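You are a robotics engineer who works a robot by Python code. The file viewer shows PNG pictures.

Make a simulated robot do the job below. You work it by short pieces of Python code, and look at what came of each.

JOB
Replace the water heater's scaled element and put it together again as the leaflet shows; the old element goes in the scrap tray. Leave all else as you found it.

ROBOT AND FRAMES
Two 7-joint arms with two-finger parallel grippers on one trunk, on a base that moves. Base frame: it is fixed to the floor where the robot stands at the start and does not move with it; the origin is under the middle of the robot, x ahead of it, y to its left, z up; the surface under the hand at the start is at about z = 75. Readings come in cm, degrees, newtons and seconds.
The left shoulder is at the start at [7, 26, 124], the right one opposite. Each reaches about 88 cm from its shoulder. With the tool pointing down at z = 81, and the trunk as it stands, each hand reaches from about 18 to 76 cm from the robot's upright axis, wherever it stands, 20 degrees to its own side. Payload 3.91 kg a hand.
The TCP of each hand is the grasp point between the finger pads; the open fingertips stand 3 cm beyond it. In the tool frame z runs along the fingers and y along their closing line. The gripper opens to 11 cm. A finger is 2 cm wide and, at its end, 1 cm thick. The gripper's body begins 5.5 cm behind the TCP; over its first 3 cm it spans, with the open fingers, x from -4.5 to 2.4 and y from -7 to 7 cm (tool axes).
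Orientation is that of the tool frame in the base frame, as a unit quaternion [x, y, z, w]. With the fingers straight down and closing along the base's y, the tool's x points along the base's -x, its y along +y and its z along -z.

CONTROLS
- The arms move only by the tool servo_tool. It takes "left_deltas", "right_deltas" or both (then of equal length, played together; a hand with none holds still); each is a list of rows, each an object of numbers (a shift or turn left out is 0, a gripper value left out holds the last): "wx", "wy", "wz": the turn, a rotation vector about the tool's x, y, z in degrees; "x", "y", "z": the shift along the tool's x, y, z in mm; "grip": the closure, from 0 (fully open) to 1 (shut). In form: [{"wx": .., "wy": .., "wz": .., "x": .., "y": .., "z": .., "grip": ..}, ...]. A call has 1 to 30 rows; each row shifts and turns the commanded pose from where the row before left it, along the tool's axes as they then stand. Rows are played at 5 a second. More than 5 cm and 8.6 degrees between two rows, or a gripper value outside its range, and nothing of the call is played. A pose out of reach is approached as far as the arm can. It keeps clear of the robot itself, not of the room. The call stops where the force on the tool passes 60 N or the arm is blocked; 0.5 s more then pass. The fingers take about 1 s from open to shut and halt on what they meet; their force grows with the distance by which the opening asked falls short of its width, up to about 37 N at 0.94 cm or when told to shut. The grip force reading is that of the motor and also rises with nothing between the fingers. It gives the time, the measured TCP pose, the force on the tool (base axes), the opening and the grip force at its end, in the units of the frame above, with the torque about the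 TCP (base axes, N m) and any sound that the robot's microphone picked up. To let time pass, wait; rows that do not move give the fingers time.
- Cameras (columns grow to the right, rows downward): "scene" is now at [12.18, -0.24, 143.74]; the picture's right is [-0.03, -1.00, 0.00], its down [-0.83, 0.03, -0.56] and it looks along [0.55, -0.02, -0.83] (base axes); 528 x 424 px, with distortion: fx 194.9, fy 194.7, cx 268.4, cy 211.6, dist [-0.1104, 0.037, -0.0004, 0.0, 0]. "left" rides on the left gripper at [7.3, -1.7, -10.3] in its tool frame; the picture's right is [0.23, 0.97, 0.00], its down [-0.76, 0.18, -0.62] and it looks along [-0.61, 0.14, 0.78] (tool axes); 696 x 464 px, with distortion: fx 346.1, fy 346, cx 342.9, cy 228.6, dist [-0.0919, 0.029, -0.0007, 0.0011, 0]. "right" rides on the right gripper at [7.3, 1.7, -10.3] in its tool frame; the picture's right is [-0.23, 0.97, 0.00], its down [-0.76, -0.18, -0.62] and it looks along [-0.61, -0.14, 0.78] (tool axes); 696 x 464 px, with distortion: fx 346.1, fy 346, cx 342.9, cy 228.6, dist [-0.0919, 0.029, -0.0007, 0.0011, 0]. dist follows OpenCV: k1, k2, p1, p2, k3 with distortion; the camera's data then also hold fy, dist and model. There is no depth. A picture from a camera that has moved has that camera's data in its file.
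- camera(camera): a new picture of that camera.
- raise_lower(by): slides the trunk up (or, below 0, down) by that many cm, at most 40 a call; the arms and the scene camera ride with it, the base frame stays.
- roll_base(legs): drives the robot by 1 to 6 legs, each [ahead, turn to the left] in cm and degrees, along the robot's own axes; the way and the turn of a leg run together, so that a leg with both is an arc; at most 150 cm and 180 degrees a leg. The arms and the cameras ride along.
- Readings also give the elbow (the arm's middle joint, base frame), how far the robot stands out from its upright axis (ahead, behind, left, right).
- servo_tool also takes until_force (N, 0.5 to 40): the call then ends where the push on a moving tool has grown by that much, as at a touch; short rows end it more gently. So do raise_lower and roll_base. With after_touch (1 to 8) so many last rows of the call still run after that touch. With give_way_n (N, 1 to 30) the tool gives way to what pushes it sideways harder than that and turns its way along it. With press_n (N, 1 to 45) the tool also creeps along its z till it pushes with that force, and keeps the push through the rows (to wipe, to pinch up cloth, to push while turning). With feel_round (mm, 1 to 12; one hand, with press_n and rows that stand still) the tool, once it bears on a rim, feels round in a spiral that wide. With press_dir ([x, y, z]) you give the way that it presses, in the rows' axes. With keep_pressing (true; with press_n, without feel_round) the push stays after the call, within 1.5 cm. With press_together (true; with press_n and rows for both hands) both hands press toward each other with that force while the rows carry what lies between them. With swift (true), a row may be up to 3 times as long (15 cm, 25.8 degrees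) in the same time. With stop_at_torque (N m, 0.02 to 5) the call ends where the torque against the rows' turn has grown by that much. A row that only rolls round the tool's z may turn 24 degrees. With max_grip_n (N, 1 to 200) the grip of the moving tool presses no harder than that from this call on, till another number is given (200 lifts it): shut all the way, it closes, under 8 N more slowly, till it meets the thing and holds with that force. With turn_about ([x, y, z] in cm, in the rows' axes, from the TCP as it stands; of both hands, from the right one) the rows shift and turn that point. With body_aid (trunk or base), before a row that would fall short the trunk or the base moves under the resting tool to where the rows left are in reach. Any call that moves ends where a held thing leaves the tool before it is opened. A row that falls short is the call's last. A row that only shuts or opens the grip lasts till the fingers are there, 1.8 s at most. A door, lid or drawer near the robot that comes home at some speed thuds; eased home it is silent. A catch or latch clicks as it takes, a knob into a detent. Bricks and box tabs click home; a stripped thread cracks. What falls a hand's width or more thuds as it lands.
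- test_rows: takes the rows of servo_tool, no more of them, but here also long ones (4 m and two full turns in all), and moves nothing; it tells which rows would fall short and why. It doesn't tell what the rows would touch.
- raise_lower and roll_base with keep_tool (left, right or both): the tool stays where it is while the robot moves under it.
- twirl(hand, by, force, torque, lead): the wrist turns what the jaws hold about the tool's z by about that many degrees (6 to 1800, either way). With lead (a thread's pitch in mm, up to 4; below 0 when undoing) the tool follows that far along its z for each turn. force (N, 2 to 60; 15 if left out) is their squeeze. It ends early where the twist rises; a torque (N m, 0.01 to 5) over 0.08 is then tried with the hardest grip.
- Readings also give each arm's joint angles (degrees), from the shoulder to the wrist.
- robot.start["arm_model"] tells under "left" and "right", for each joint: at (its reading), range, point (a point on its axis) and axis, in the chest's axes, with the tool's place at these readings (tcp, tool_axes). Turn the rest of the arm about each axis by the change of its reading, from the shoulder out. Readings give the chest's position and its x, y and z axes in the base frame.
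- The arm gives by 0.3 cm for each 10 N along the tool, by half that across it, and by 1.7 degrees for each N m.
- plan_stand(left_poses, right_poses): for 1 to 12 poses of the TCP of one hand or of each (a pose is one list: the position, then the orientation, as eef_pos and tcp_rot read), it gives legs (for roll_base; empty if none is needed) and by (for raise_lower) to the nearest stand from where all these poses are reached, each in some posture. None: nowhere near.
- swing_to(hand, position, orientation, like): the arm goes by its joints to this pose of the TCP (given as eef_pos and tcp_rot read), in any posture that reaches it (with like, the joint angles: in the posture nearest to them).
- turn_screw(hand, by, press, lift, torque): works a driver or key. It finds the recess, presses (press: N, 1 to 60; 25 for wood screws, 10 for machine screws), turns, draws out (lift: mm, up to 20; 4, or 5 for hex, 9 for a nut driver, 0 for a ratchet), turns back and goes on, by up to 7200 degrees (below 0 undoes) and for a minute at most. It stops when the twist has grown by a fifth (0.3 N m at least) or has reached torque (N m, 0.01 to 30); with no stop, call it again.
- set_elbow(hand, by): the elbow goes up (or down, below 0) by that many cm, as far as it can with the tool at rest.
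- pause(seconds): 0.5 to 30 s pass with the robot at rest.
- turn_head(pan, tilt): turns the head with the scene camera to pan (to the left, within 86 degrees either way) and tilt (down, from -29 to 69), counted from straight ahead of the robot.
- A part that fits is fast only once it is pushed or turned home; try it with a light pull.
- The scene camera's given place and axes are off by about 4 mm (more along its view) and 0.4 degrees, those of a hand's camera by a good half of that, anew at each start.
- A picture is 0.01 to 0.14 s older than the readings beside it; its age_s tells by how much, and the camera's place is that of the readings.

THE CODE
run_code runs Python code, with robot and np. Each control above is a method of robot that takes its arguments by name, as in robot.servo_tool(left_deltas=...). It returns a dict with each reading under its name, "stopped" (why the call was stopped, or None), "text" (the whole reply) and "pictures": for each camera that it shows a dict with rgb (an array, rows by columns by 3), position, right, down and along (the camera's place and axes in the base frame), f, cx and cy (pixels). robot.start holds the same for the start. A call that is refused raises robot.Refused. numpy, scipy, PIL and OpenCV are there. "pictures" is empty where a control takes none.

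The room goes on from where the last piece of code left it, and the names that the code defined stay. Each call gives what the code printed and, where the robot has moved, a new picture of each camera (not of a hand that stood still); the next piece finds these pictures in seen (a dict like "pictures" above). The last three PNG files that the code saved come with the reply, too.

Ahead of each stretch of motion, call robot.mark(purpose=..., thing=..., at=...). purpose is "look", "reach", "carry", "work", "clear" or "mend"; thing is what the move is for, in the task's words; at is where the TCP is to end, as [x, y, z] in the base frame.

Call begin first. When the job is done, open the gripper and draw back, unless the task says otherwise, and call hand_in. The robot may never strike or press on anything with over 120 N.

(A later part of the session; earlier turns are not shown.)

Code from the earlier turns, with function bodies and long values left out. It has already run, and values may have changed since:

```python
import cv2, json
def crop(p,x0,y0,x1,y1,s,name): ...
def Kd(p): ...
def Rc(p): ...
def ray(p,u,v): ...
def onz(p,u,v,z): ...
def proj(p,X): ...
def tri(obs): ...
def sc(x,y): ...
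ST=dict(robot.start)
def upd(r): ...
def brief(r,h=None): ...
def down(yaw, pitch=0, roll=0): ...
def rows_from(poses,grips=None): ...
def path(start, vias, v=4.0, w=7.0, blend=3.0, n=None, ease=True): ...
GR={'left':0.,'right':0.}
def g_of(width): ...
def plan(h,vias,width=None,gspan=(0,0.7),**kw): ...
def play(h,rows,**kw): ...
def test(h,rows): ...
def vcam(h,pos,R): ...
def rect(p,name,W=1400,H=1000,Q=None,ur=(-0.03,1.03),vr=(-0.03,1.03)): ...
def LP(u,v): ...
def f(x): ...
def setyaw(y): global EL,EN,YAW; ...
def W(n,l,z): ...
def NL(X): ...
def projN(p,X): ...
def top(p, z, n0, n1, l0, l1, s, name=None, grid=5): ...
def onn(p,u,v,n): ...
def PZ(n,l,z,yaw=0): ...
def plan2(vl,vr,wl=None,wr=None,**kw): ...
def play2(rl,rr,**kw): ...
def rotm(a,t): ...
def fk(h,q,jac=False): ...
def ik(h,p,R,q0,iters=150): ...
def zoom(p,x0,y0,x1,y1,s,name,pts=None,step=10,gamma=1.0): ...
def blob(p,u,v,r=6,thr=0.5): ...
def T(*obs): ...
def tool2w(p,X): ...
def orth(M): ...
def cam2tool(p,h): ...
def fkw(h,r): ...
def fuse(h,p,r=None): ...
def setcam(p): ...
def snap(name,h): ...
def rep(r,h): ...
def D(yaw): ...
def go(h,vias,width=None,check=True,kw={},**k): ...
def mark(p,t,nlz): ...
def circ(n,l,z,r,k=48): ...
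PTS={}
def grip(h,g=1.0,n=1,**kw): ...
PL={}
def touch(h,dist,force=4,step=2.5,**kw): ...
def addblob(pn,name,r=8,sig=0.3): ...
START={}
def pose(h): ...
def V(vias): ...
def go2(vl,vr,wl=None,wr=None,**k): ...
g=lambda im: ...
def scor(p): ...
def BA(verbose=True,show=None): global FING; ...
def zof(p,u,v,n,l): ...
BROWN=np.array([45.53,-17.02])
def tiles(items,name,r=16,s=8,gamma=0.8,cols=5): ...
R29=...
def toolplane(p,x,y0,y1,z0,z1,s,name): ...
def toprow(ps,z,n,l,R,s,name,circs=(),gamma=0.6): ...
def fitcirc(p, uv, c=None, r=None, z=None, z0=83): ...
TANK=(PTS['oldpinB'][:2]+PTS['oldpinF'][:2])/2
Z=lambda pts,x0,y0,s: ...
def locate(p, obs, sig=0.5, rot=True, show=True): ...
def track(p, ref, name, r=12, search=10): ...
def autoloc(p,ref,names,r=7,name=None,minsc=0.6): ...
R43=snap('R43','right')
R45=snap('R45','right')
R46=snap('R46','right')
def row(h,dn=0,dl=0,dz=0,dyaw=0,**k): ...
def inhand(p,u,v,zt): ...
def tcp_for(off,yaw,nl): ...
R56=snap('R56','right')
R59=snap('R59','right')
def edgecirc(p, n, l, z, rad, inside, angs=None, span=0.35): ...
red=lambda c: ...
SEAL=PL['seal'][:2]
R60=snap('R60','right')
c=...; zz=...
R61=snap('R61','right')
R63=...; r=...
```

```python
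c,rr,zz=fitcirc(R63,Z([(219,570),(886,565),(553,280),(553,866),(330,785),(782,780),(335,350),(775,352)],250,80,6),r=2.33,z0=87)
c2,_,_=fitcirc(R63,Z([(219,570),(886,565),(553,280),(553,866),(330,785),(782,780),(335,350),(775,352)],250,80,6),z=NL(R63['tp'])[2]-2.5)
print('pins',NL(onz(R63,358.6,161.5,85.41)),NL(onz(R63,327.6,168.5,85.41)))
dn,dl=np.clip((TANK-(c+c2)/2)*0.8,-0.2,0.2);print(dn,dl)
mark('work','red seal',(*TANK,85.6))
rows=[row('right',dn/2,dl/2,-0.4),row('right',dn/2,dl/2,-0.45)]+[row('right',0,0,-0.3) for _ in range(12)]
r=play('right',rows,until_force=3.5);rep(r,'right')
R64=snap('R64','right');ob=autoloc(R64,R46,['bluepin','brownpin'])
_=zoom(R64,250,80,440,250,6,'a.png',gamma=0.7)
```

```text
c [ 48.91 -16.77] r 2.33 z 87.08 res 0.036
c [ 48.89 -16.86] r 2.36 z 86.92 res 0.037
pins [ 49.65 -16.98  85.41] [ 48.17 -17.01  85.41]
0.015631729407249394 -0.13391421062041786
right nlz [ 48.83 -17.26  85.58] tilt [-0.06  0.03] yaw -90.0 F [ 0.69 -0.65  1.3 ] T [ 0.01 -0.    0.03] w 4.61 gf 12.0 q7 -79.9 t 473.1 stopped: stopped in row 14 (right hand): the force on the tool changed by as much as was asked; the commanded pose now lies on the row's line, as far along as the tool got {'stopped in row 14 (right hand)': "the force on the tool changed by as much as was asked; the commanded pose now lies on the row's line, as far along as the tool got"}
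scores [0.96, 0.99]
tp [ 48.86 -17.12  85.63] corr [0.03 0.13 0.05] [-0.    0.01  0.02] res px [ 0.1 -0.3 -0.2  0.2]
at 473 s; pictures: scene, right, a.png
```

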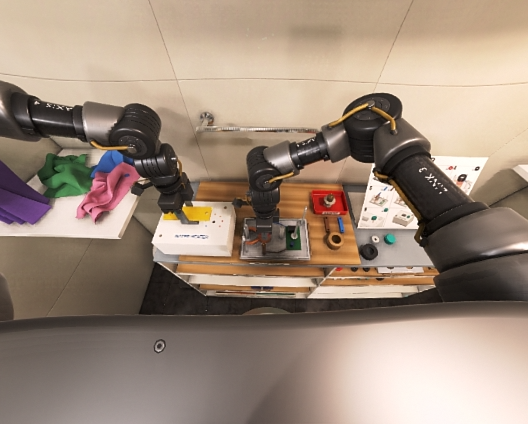

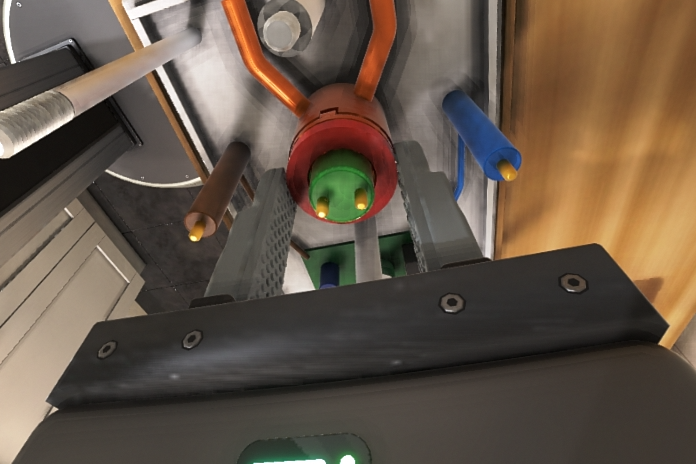

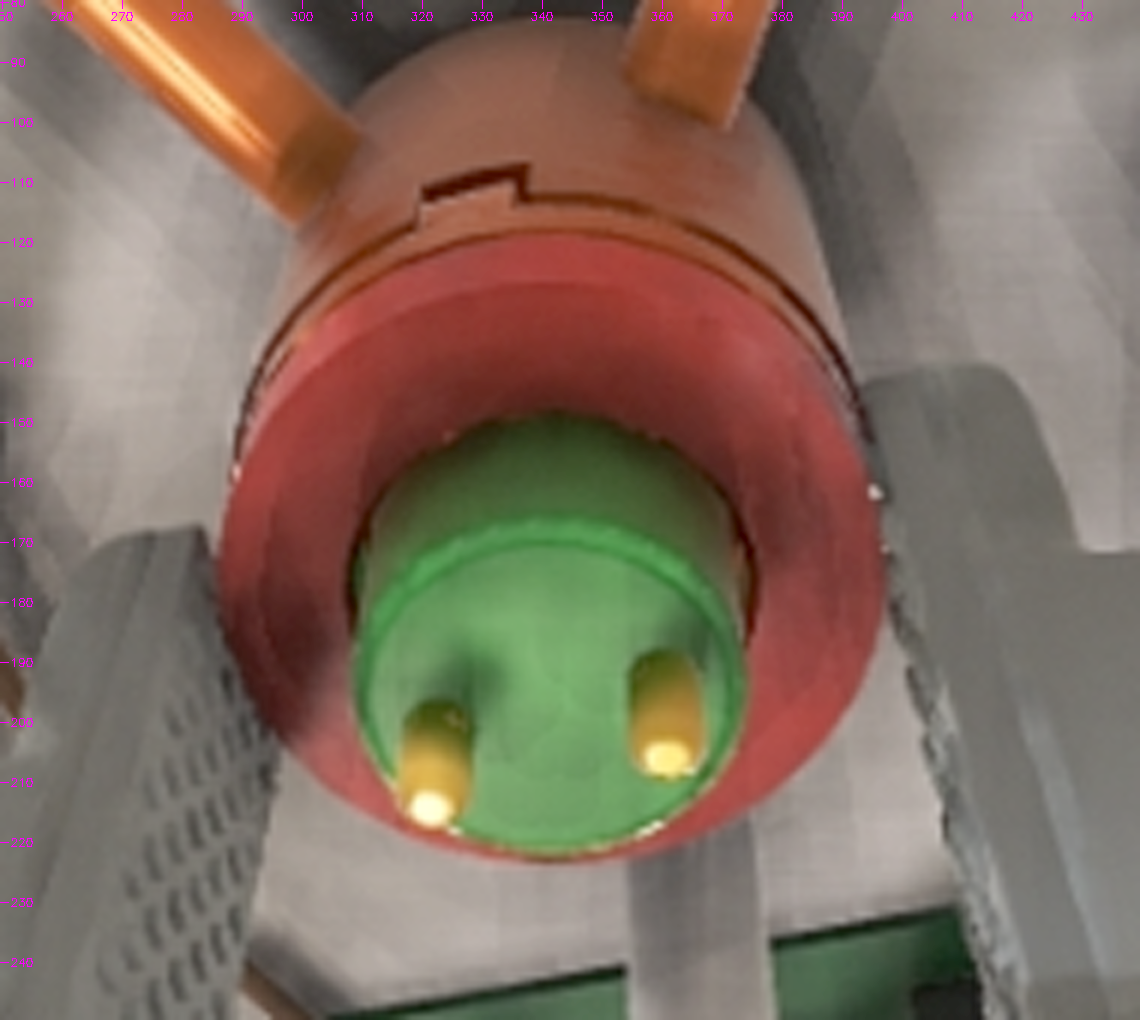

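```python
mark('clear','red seal',(*TANK,92))
r=play('right',[{'grip':g_of(5.2)},{'grip':g_of(5.9)}]);R65=snap('R65','right')
_=zoom(R65,250,80,440,250,6,'a.png',gamma=0.7)
RING=PL['ring'][:2]
mark('reach','black ring nut',(*RING,78.9))
r=go('right',[(48.9,-17.05,95.5,-90),(45,-52,95.5,-90),(*RING,87,-90),(*RING,82.5,-90)],width=7.1,gspan=(0.3,0.7),v=4.0,blend=2.0)
R66=snap('R66','right')
_=zoom(R66,240,60,450,250,5,'b.png',gamma=0.5,pts=np.r_[proj(R66,circ(*RING,77.35,2.93)),proj(R66,circ(*RING,77.35,1.43))])
```

```text
right nlz [ 44.38 -56.29  82.28] tilt [-0.19  0.12] yaw -89.9 F [ 0.56  0.74 -0.5 ] T [ 0.02  0.02 -0.02] w 7.1 gf 0.0 q7 -122.9 t 478.8 stopped: None {}
at 479 s; pictures: scene, right, a.png, b.png
```

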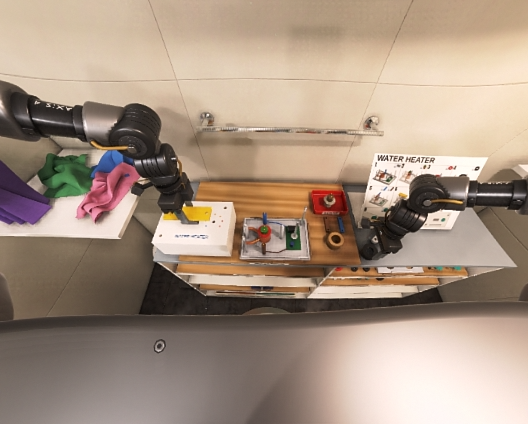

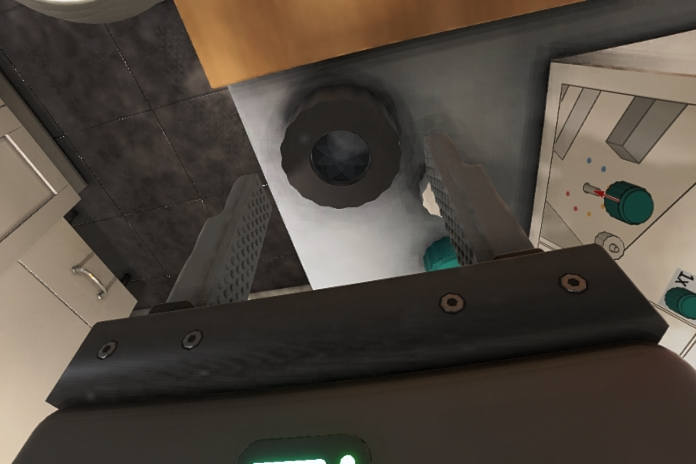

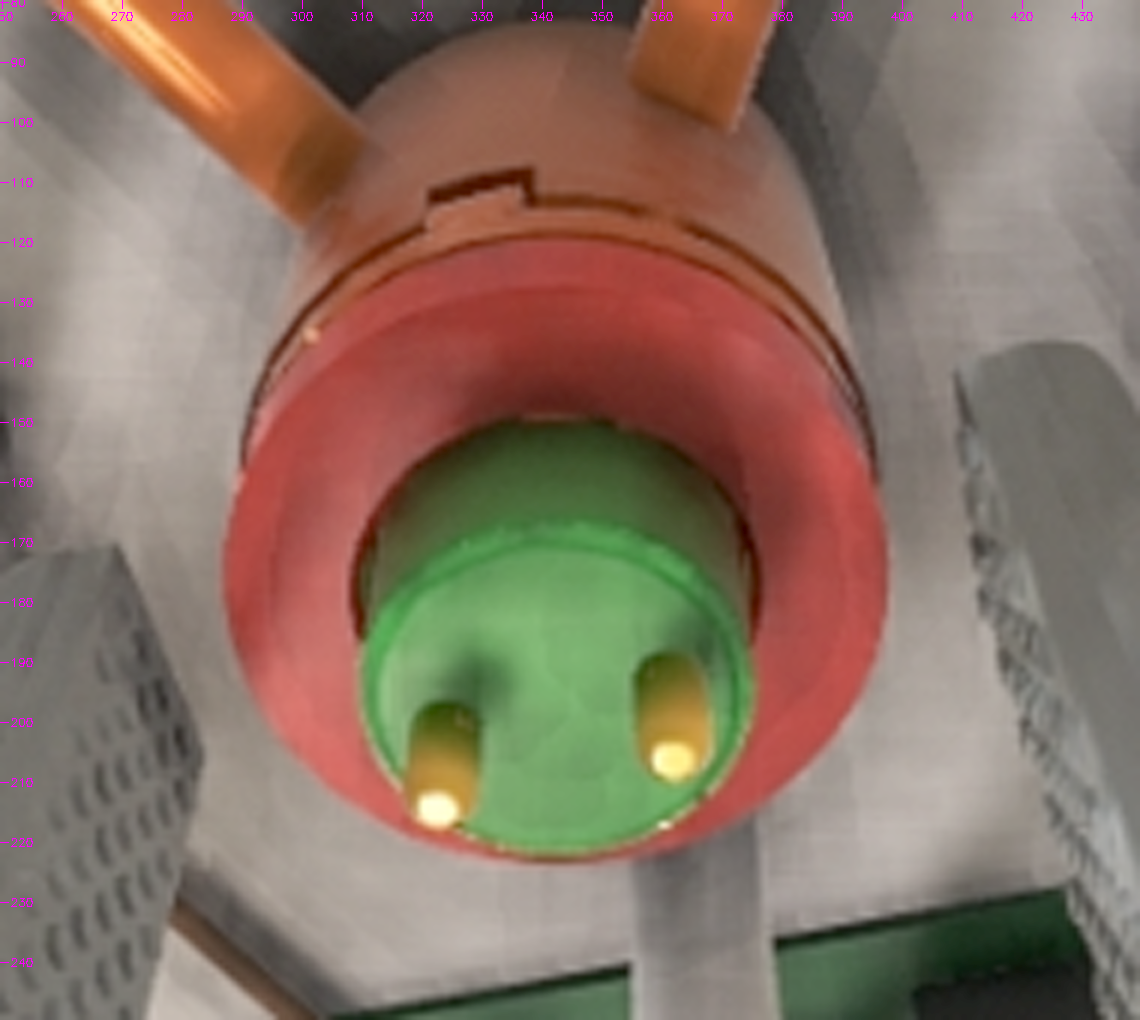

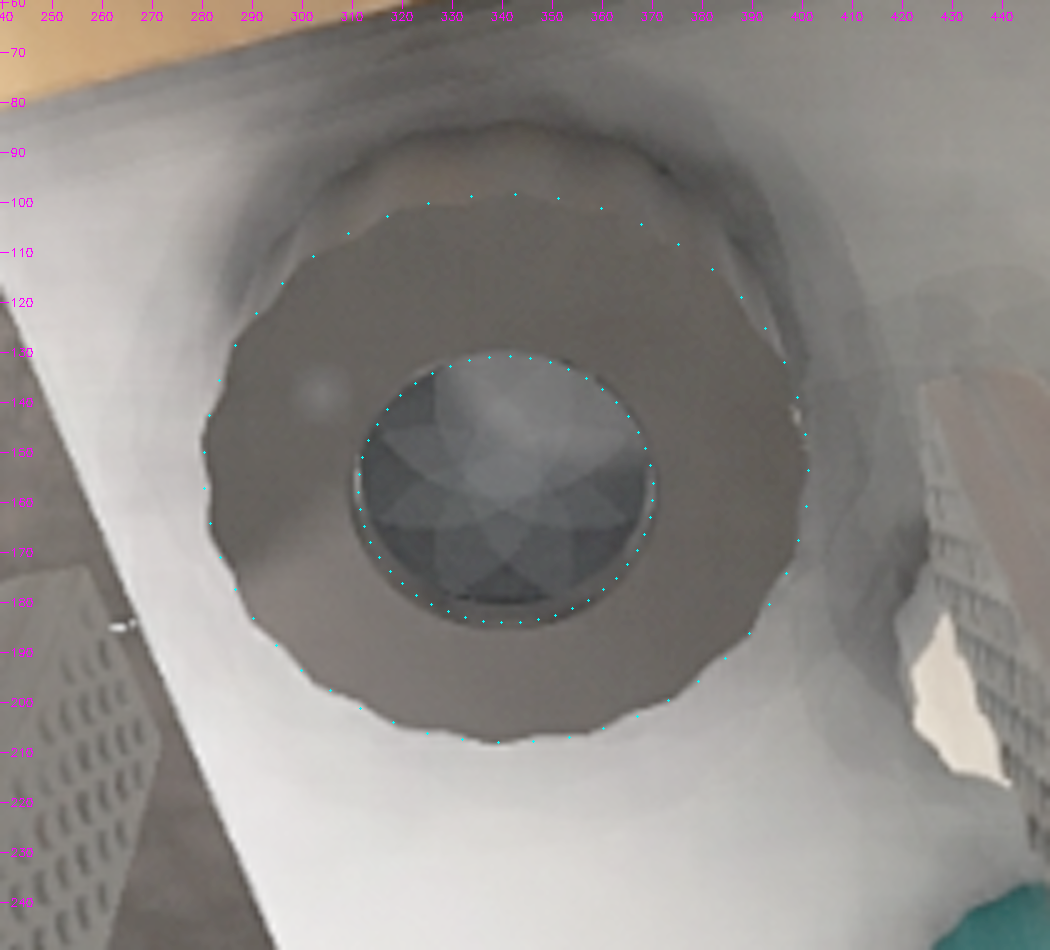

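```python
START['right']=R66
r=go('right',[(RING[0]+0.02,RING[1]+0.03,78.9,-90)],v=1.5,kw=dict(until_force=4))
r=grip('right',1.0,2,max_grip_n=30)
R67=snap('R67','right')
if 5.6<r['right_gripper_width']<6.0:
    mark('carry','black ring nut',(*TANK,86))
    r=go('right',[(*RING,86,-90),(45,-52,96.2,-90),(*TANK,96.2,-90),(*TANK,90.2,-90)],v=4.0,blend=2.0)
    R68=snap('R68','right');ob=autoloc(R68,R56,['bluepin','brownpin','pegLt','studL'])
    _=zoom(R68,240,60,450,260,5,'a.png',gamma=0.5)
```

```text
right nlz [ 44.18 -56.48  78.92] tilt [-0.19  0.18] yaw -90.0 F [ 0.31  0.19 -0.2 ] T [ 0.02 -0.05  0.  ] w 7.1 gf 0.2 q7 -126.4 t 480.6 stopped: None {}
right nlz [ 44.15 -56.48  78.97] tilt [0.18 0.17] yaw -90.0 F [ 0.51  0.64 -0.7 ] T [-0.02 -0.01 -0.01] w 5.84 gf 27.2 q7 -126.3 t 481.9 stopped: None {'left_mean force': [0.06, 0.02, -0.82], 'right_mean force': [-0.02, 0.09, -0.1]}
right nlz [ 48.95 -17.18  90.07] tilt [-0.1  -0.19] yaw -90.0 F [-1.61 -0.14 -0.8 ] T [-0.02  0.02 -0.01] w 5.84 gf 27.3 q7 -77.8 t 486.2 stopped: None {}
scores [0.93, 0.98, 0.8, 0.99]
tp [ 48.97 -17.15  89.99] corr [ 0.02  0.03 -0.07] [-0.    0.   -0.01] res px [-0.1 -0.  -0.2 -0.1  0.1 -0.   0.1 -0. ]
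at 486 s; pictures: scene, right, a.png
```

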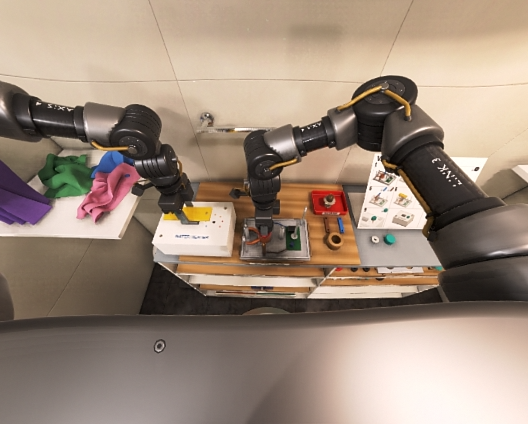

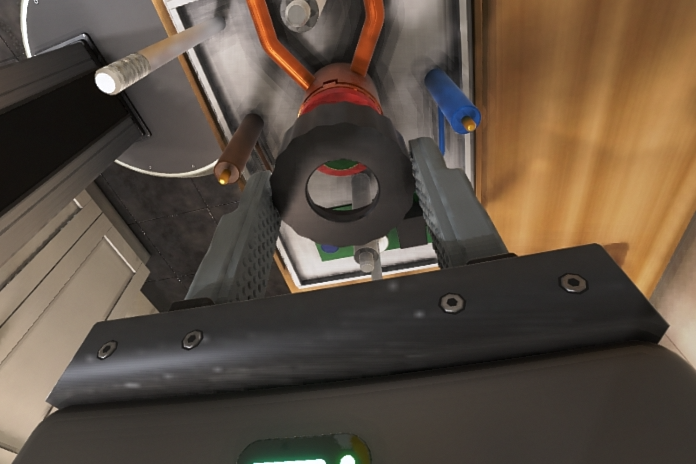

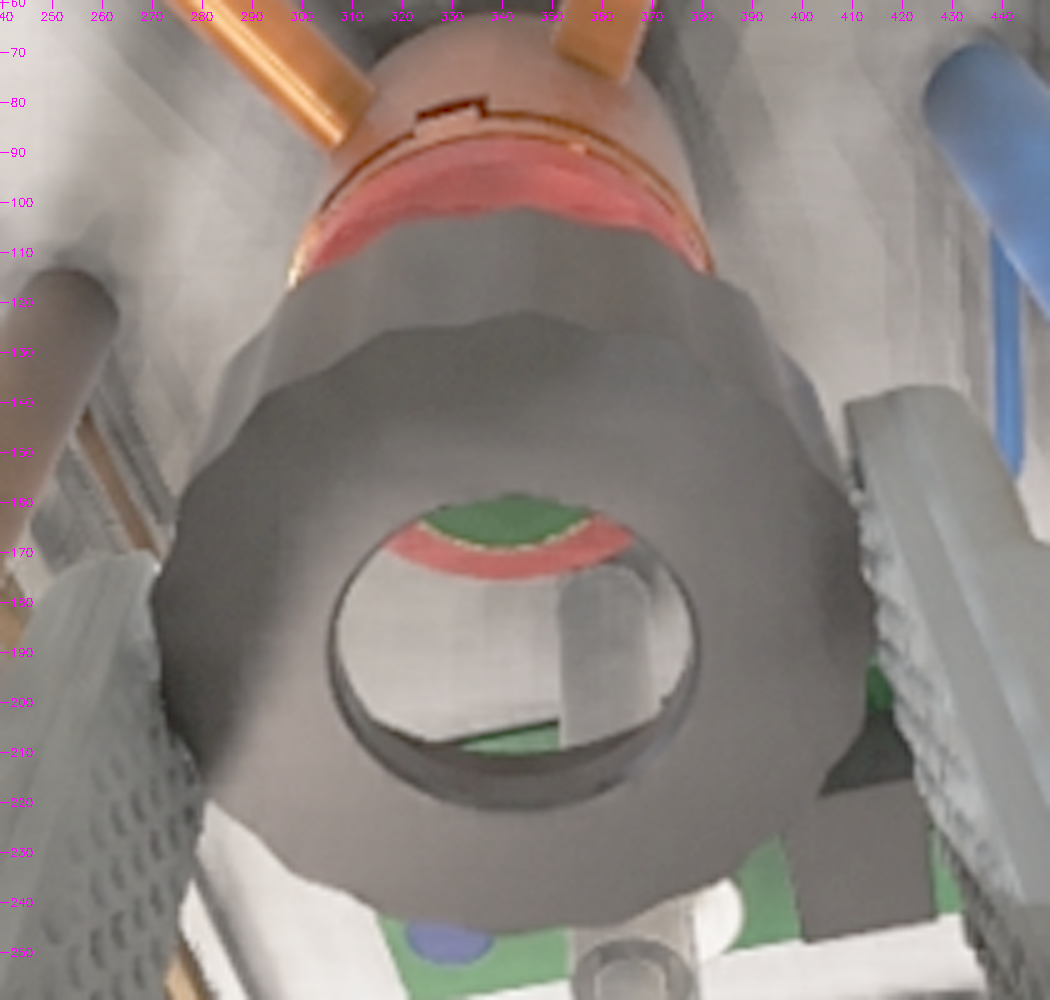

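```python
pts=Z([(326,645),(702,640),(515,492),(515,813),(385,535),(645,535),(385,770),(645,765)],240,60,5)
c,_,_=fitcirc(R68,pts,z=NL(R68['tp'])[2]-1.6)
dn,dl=np.clip((TANK-c)*0.7,-0.2,0.2);print(dn,dl)
mark('work','black ring nut',(*TANK,85.3))
rows=[row('right',dn/2,dl/2,-0.4),row('right',dn/2,dl/2,-0.45)]+[row('right',0,0,-0.3) for _ in range(14)]
r=play('right',rows,until_force=4);rep(r,'right')
R69=snap('R69','right');ob=autoloc(R69,R64,['bluepin','brownpin'])
_=zoom(R69,240,60,450,260,5,'a.png',gamma=0.5)
```

```text
c [ 48.98 -17.19] r 1.53 z 88.39 res 0.017
-0.0423666092042346 0.14576311690041235
right nlz [ 48.98 -16.97  85.82] tilt [-0.05 -0.11] yaw -90.0 F [-0.64  0.29 -0.3 ] T [-0.   -0.01 -0.03] w 5.84 gf 27.3 q7 -80.3 t 489.6 stopped: stopped in row 15 (right hand): the force on the tool changed by as much as was asked; the commanded pose now lies on the row's line, as far along as the tool got {'stopped in row 15 (right hand)': "the force on the tool changed by as much as was asked; the commanded pose now lies on the row's line, as far along as the tool got"}
scores [0.96, 0.98]
tp [ 48.89 -16.9   85.84] corr [-0.08  0.08  0.02] [-0.01  0.01  0.02] res px [-0.  -0.3 -0.1  0.3]
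at 490 s; pictures: scene, right, a.png
```

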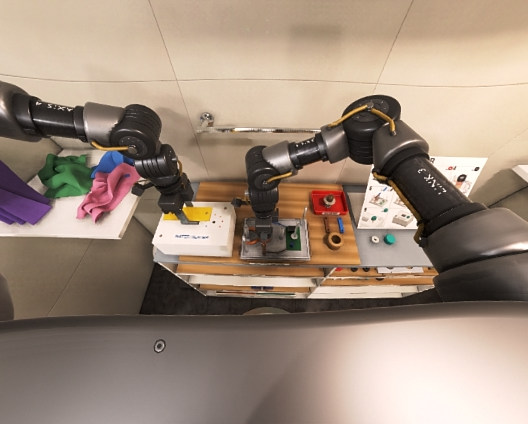

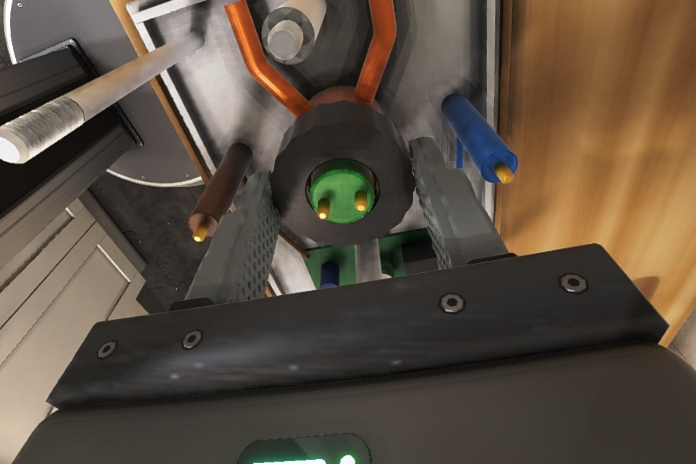

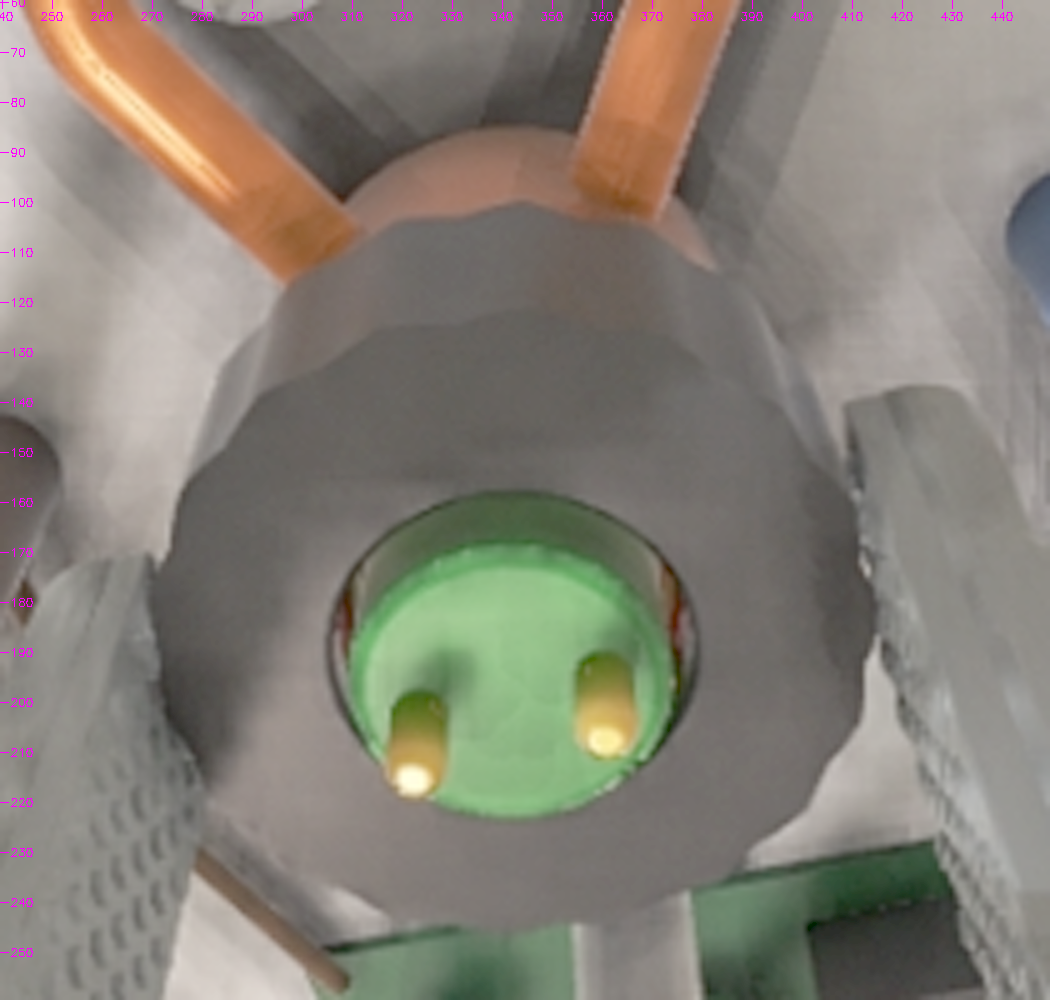

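```python
r=upd(robot.twirl(hand='right',by=1080,force=20,torque=0.6,lead=3.0));rep(r,'right');print(r['text'][-250:])
R70=snap('R70','right')
_=zoom(R70,240,60,450,260,5,'a.png',gamma=0.5,pts=np.r_[proj(R70,circ(*TANK,83.65,2.93)),proj(R70,circ(*TANK,83.65,1.5)),proj(R70,[W(*PTS[k]) for k in('oldpinB','oldpinF')])])
```

```text
right nlz [ 48.88 -17.01  85.17] tilt [-0.42  0.73] yaw 117.5 F [-0.12 -0.5   0.  ] T [-0.04 -0.04 -0.01] w 7.38 gf 0.0 q7 65.5 t 545.6 stopped: the twist at the wrist rose to the torque asked for {'left_mean force': [-0.1, -0.13, -0.48], 'right_mean force': [-0.02, 0.16, -0.03], 'fingers rolled': 899.0, 'strokes': 7}
st position: [11.85, -15.47, 124.05]
chest axes: [[0.8865, 0.4626, -0.0003], [-0.4626, 0.8865, -0.0002], [0.0001, 0.0003, 1.0]]
head pan, tilt: [-1.9, 56.3]
fingers rolled: 899.0
strokes: 7
stopped: the twist at the wrist rose to the torque asked for
at 546 s; pictures: scene, right, a.png
```

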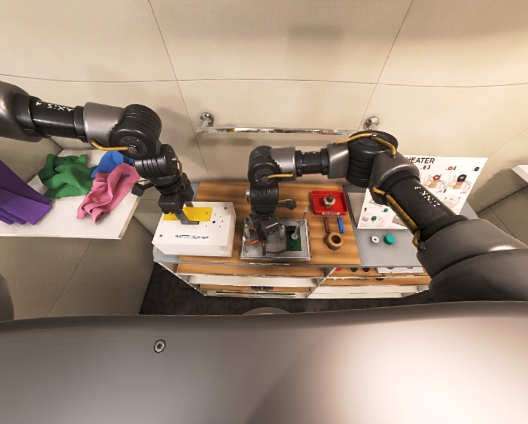

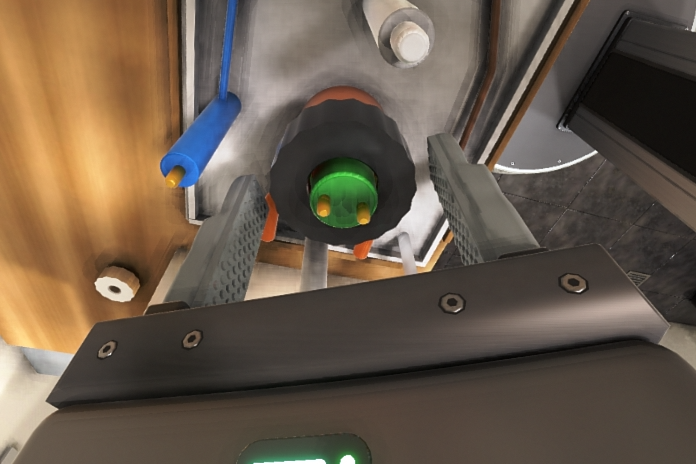

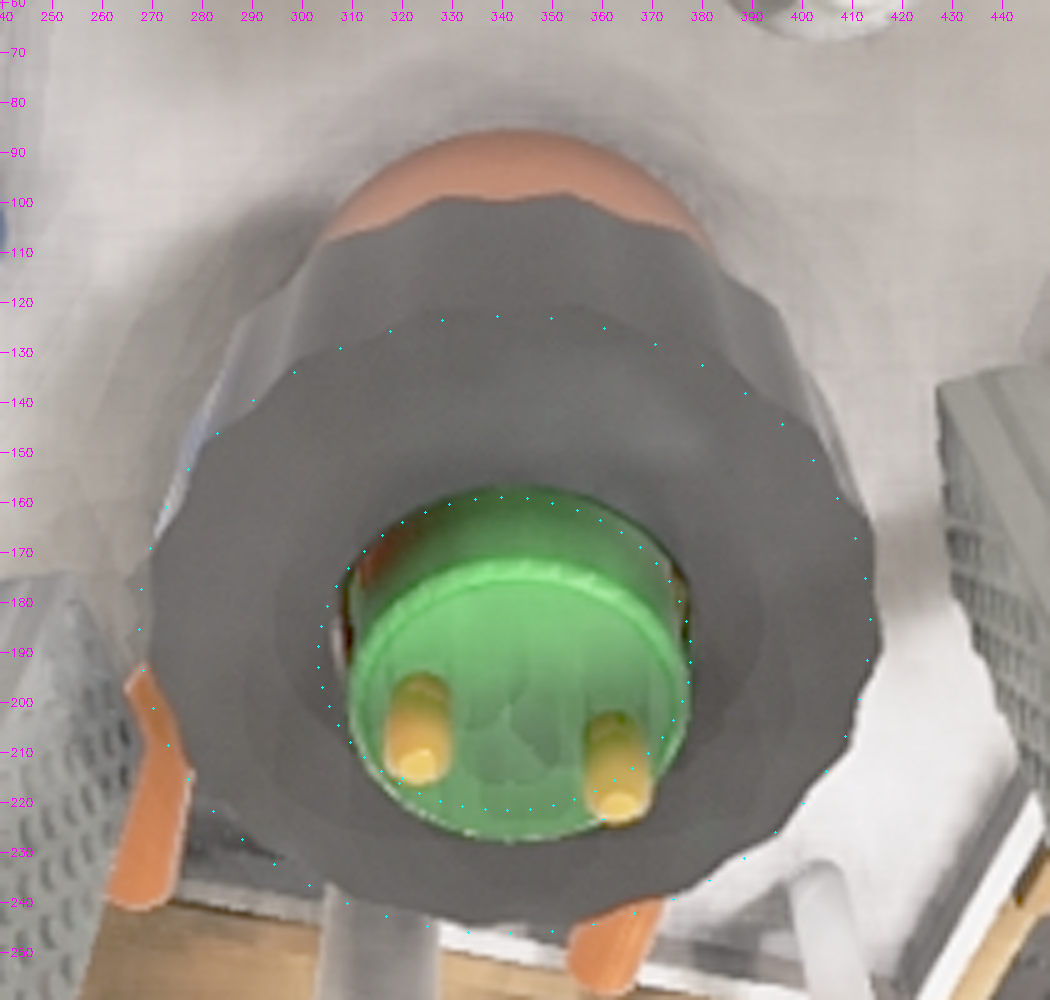

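```python
GR['right']=g_of(ST['right_gripper_width'])
BR=PL['brown'][:2];BL=PL['blue'][:2]
mark('reach','brown link',(*BR,80.15))
r=go('right',[(48.88,-17.0,89,117.5),(49,-17,95.5,130),(54.5,-40,95.5,180),(*BR,88,180),(*BR,83.3,180)],width=2.8,gspan=(0.3,0.7),v=3.6,blend=1.6)
R71=snap('R71','right');_=zoom(R71,240,40,450,260,5,'a.png',gamma=0.6)
```

```text
right nlz [ 55.35 -41.63  83.55] tilt [ 0.05 -0.21] yaw 179.8 F [-0.17 -0.14 -0.1 ] T [-0.    0.04 -0.01] w 2.75 gf 0.0 q7 -17.9 t 549.5 stopped: None {}
at 549 s; pictures: scene, right, a.png
```

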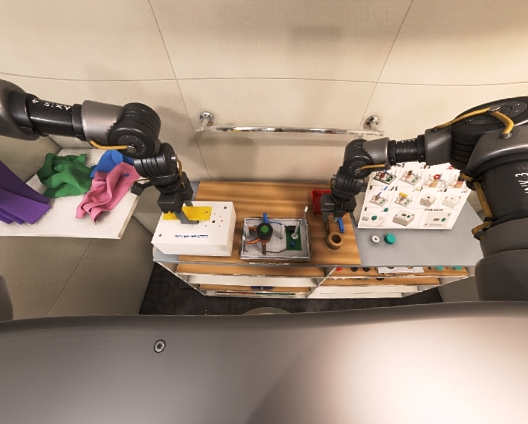

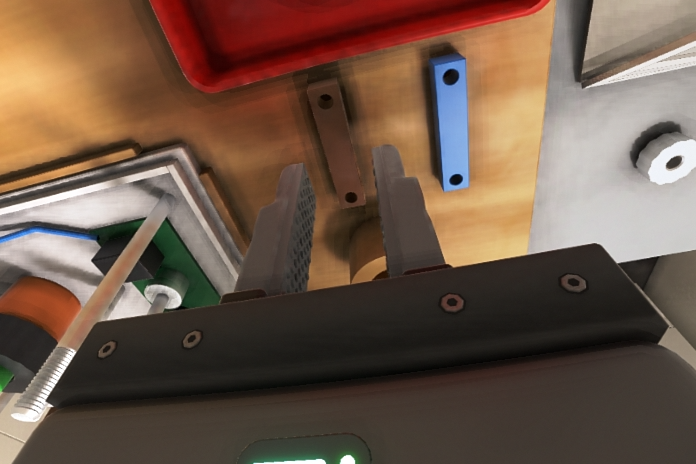

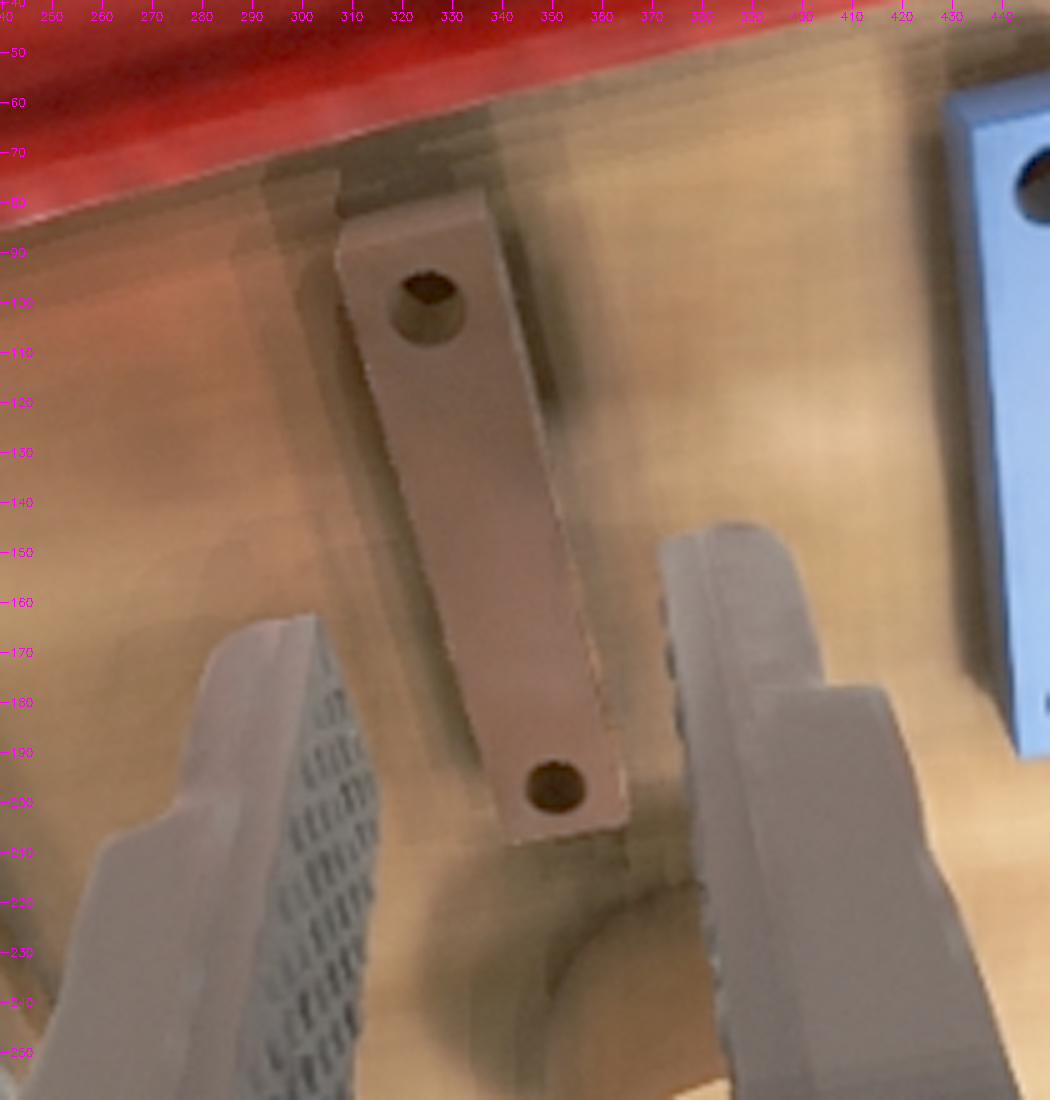

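```python
a=NL(onz(R71,325.2,101.3,78.15));b=NL(onz(R71,350.6,197,78.15));print(a,b,(a+b)/2,np.linalg.norm(a-b))
m=(a+b)/2
START['right']=R71
r=go('right',[(m[0],m[1]-0.03,80.17,180)],v=1.4,kw=dict(until_force=3))
r=grip('right',1.0,2,max_grip_n=25)
R72=snap('R72','right');_=zoom(R72,260,80,420,270,6,'b.png',gamma=0.6)
if 1.1<r['right_gripper_width']<1.5:
    mark('carry','brown link',(*BROWN,87.75))
    r=go('right',[(m[0],m[1],86,180),(54,-40,95.3,180),(*BROWN,95.3,180),(*BROWN,89.4,180)],v=4.0,blend=2.0)
    R73=snap('R73','right');ob=autoloc(R73,R29,['pegLt','pegRt','studL','cap','shaft'],name='c.png')
    _=zoom(R73,260,30,420,270,5,'a.png',gamma=0.6)
```

```text
[ 57.87 -41.46  78.15] [ 52.55 -41.45  78.15] [ 55.21 -41.46  78.15] 5.318342762502839
right nlz [ 55.14 -41.34  80.17] tilt [-0.02 -0.01] yaw -179.9 F [-0.43 -0.46 -0.1 ] T [ 0.    0.01 -0.03] w 2.75 gf 0.1 q7 -20.1 t 551.3 stopped: None {}
right nlz [ 55.17 -41.32  80.21] tilt [0.01 0.05] yaw -179.9 F [-0.92  0.86  0.2 ] T [ 0.03 -0.    0.  ] w 1.28 gf 22.8 q7 -20.2 t 552.7 stopped: None {'left_mean force': [0.22, 0.1, -0.52], 'right_mean force': [0.06, -0.04, -0.02]}
right nlz [ 45.43 -16.99  89.3 ] tilt [-0.1 -0. ] yaw -179.9 F [-0.35 -0.28 -0.2 ] T [-0.05 -0.02 -0.03] w 1.28 gf 23.4 q7 19.2 t 556.2 stopped: None {}
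scores [0.65, 0.8, 0.97, 0.85, 0.47]
tp [ 45.45 -16.84  89.2 ] corr [ 0.02  0.16 -0.1 ] [0.02 0.01 0.02] res px [ 0.  -0.  -0.3 -0.2  0.1  0.1 -0.1  0. ]
at 556 s; pictures: scene, right, b.png, c.png, a.png
```

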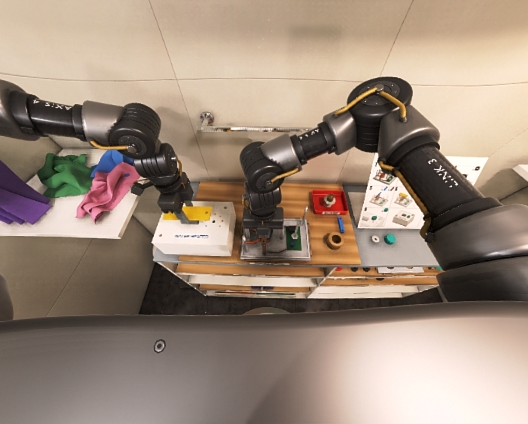

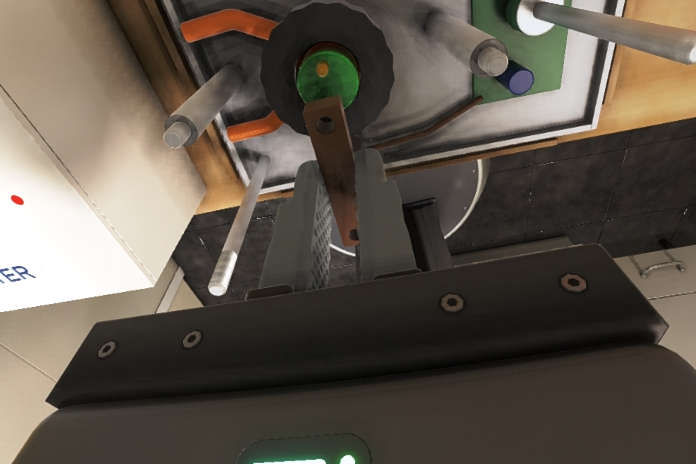

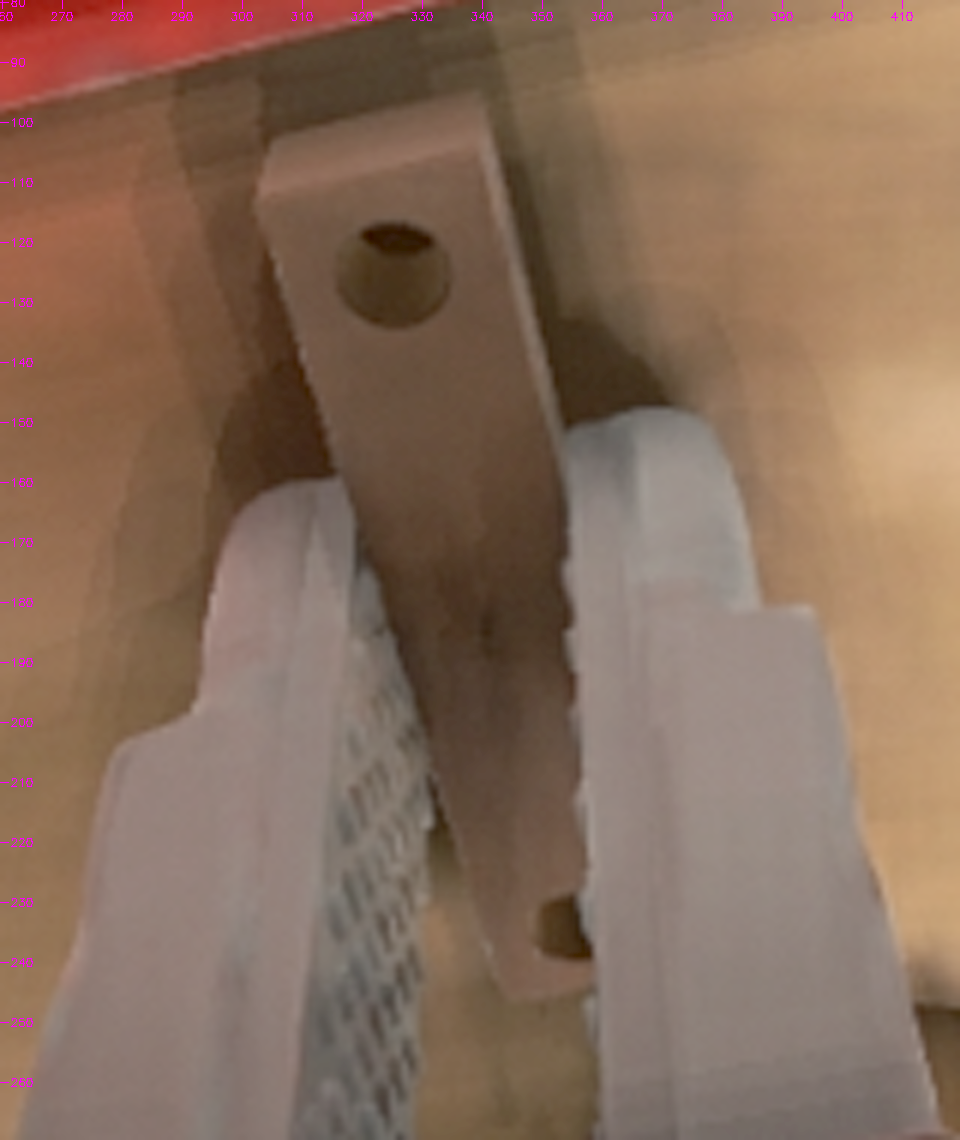

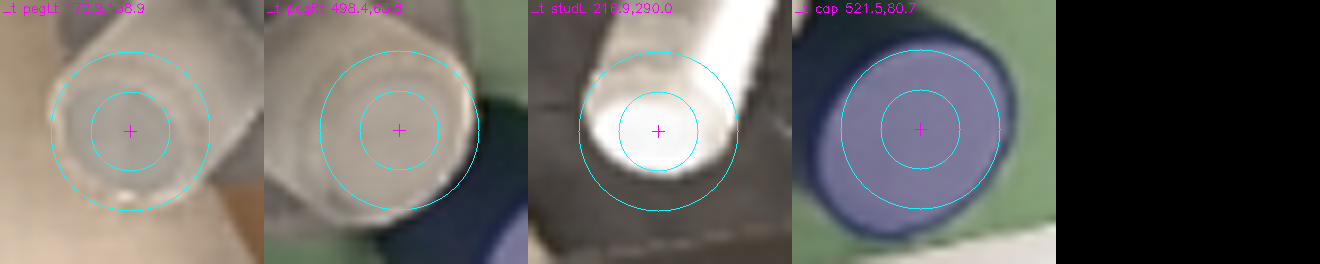

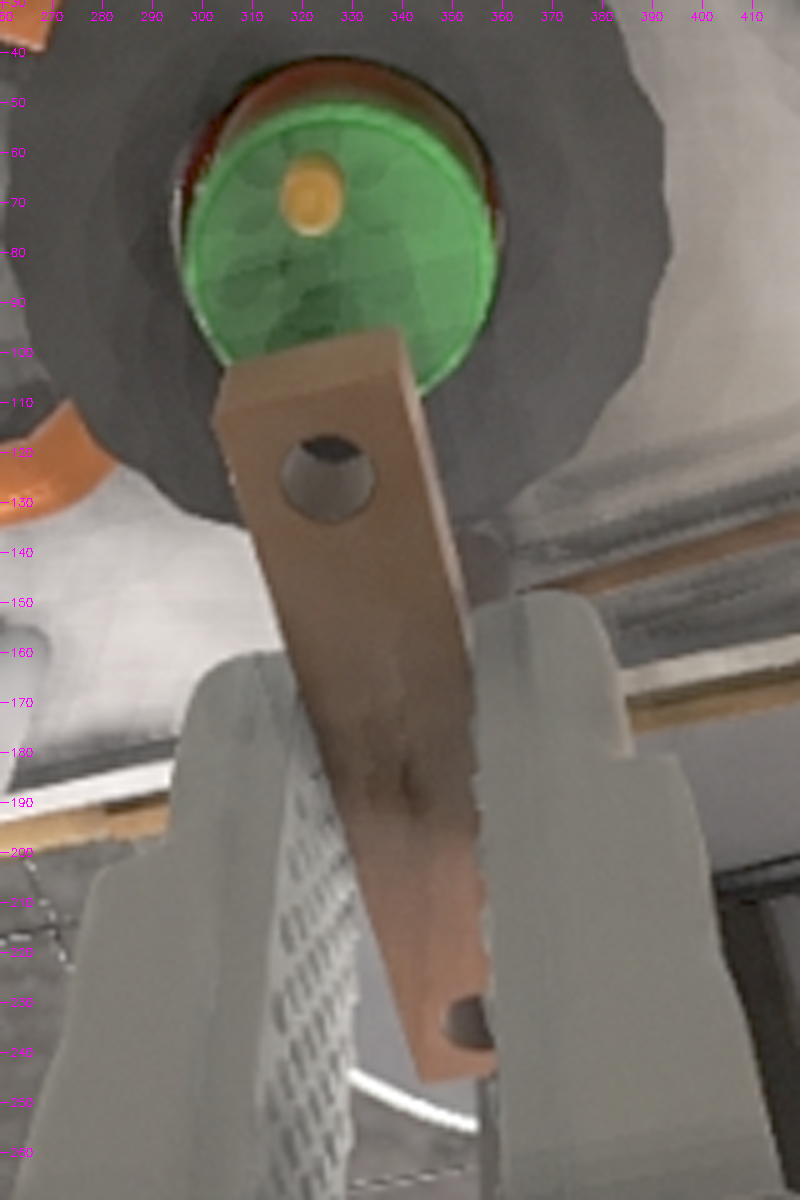

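```python
print('rear pin seen at',NL(onz(R73,322,70.3,85.41)),'expected',PTS['oldpinB'])
hA=inhand(R73,325.3,125,2.06);hB=inhand(R73,354.3,233.8,2.06);print(hA,hB,np.linalg.norm(hA-hB))
print('at removal',inhand(R29,325.5,127.5,2.03),inhand(R29,355,236.5,2.03))
print('holes',NL(tool2w(R73,hA)),NL(tool2w(R73,hB)),'pins',PTS['oldpinF'],PTS['brownpin'])
```

```text
rear pin seen at [ 49.66 -17.03  85.41] expected [ 49.67 -16.98  85.41]
[2.69 0.01 2.06] [-2.66 -0.04  2.06] 5.351449384377806
at removal [ 2.6  -0.01  2.03] [-2.8  -0.04  2.03]
holes [ 48.14 -16.84  87.14] [ 42.78 -16.8   87.15] pins [ 48.17 -16.98  85.42] [ 42.85 -17.02  85.42]
at 556 s; pictures: none, as the robot has not moved
```

```python
mark('work','brown link',(*BROWN,87.75))
r=play('right',[row('right',0.02,-0.08,-0.15),row('right',0.02,-0.07,-0.15)],until_force=3);rep(r,'right')
R74=snap('R74','right');ob=autoloc(R74,R73,['pegLt','pegRt','oldpinB','cap'])
print('holes',NL(tool2w(R74,hA)),NL(tool2w(R74,hB)),'pins',PTS['oldpinF'],PTS['brownpin'])
```

```text
right nlz [ 45.44 -17.12  88.98] tilt [-0.04  0.07] yaw -179.9 F [ 0.11 -0.49  0.9 ] T [ 0.    0.01 -0.01] w 1.28 gf 23.7 q7 19.0 t 556.9 stopped: None {}
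scores [0.72, 0.74, 0.93, 0.93]
tp [ 45.49 -17.    88.9 ] corr [ 0.05  0.13 -0.08] [-0.01  0.01 -0.01] res px [-0.1 -0.2 -0.3 -0.1  0.1  0.1  0.1  0.2]
holes [ 48.17 -17.    86.84] [ 42.82 -16.96  86.84] pins [ 48.17 -16.98  85.42] [ 42.85 -17.02  85.42]
at 557 s; pictures: scene, right
```

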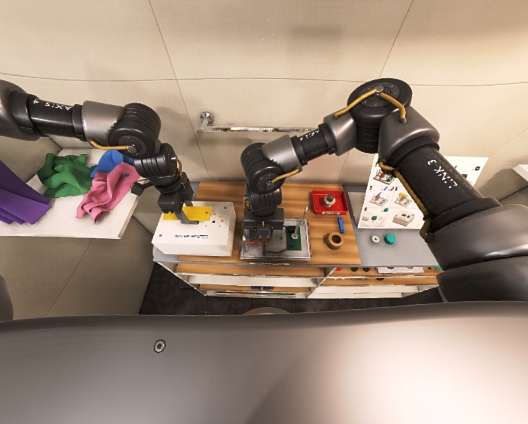

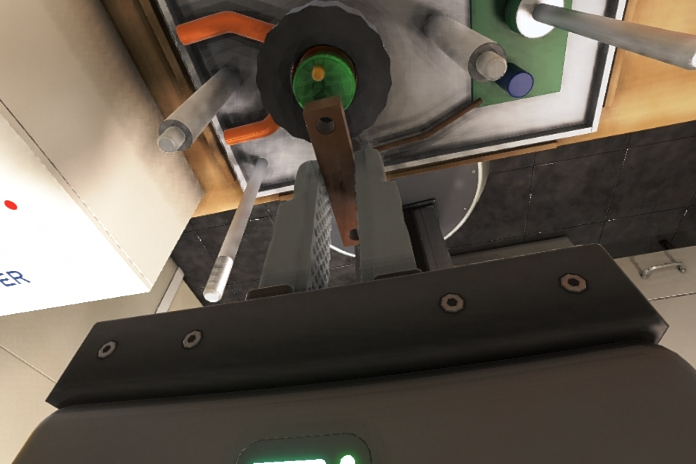

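```python
r=play('right',[{'z':1.5}]*13,until_force=12);rep(r,'right')
R75=snap('R75','right');ob=autoloc(R75,R74,['pegLt','pegRt','oldpinB','cap'])
print('holes',NL(tool2w(R75,hA)),NL(tool2w(R75,hB)))
_=zoom(R75,260,30,420,270,5,'a.png',gamma=0.6)
```

```text
right nlz [ 45.43 -17.09  87.81] tilt [-0.06  0.06] yaw -179.9 F [-0.58  2.58  0.  ] T [0.03 0.01 0.01] w 1.28 gf 23.2 q7 18.1 t 560.0 stopped: stopped in row 13 (right hand): the force on the tool changed by as much as was asked; the commanded pose now lies on the row's line, as far along as the tool got {'heard': 'snap', 'stopped in row 13 (right hand)': "the force on the tool changed by as much as was asked; the commanded pose now lies on the row's line, as far along as the tool got"}
scores [0.53, 0.87, 0.9, 0.83]
tp [ 45.42 -16.96  87.77] corr [-0.01  0.14 -0.04] [-0.   -0.03  0.06] res px [-0.5  0.2 -0.   0.5  0.6 -1. ]
holes [ 48.11 -16.95  85.71] [ 42.76 -16.92  85.71]
at 560 s; pictures: scene, right, a.png
```

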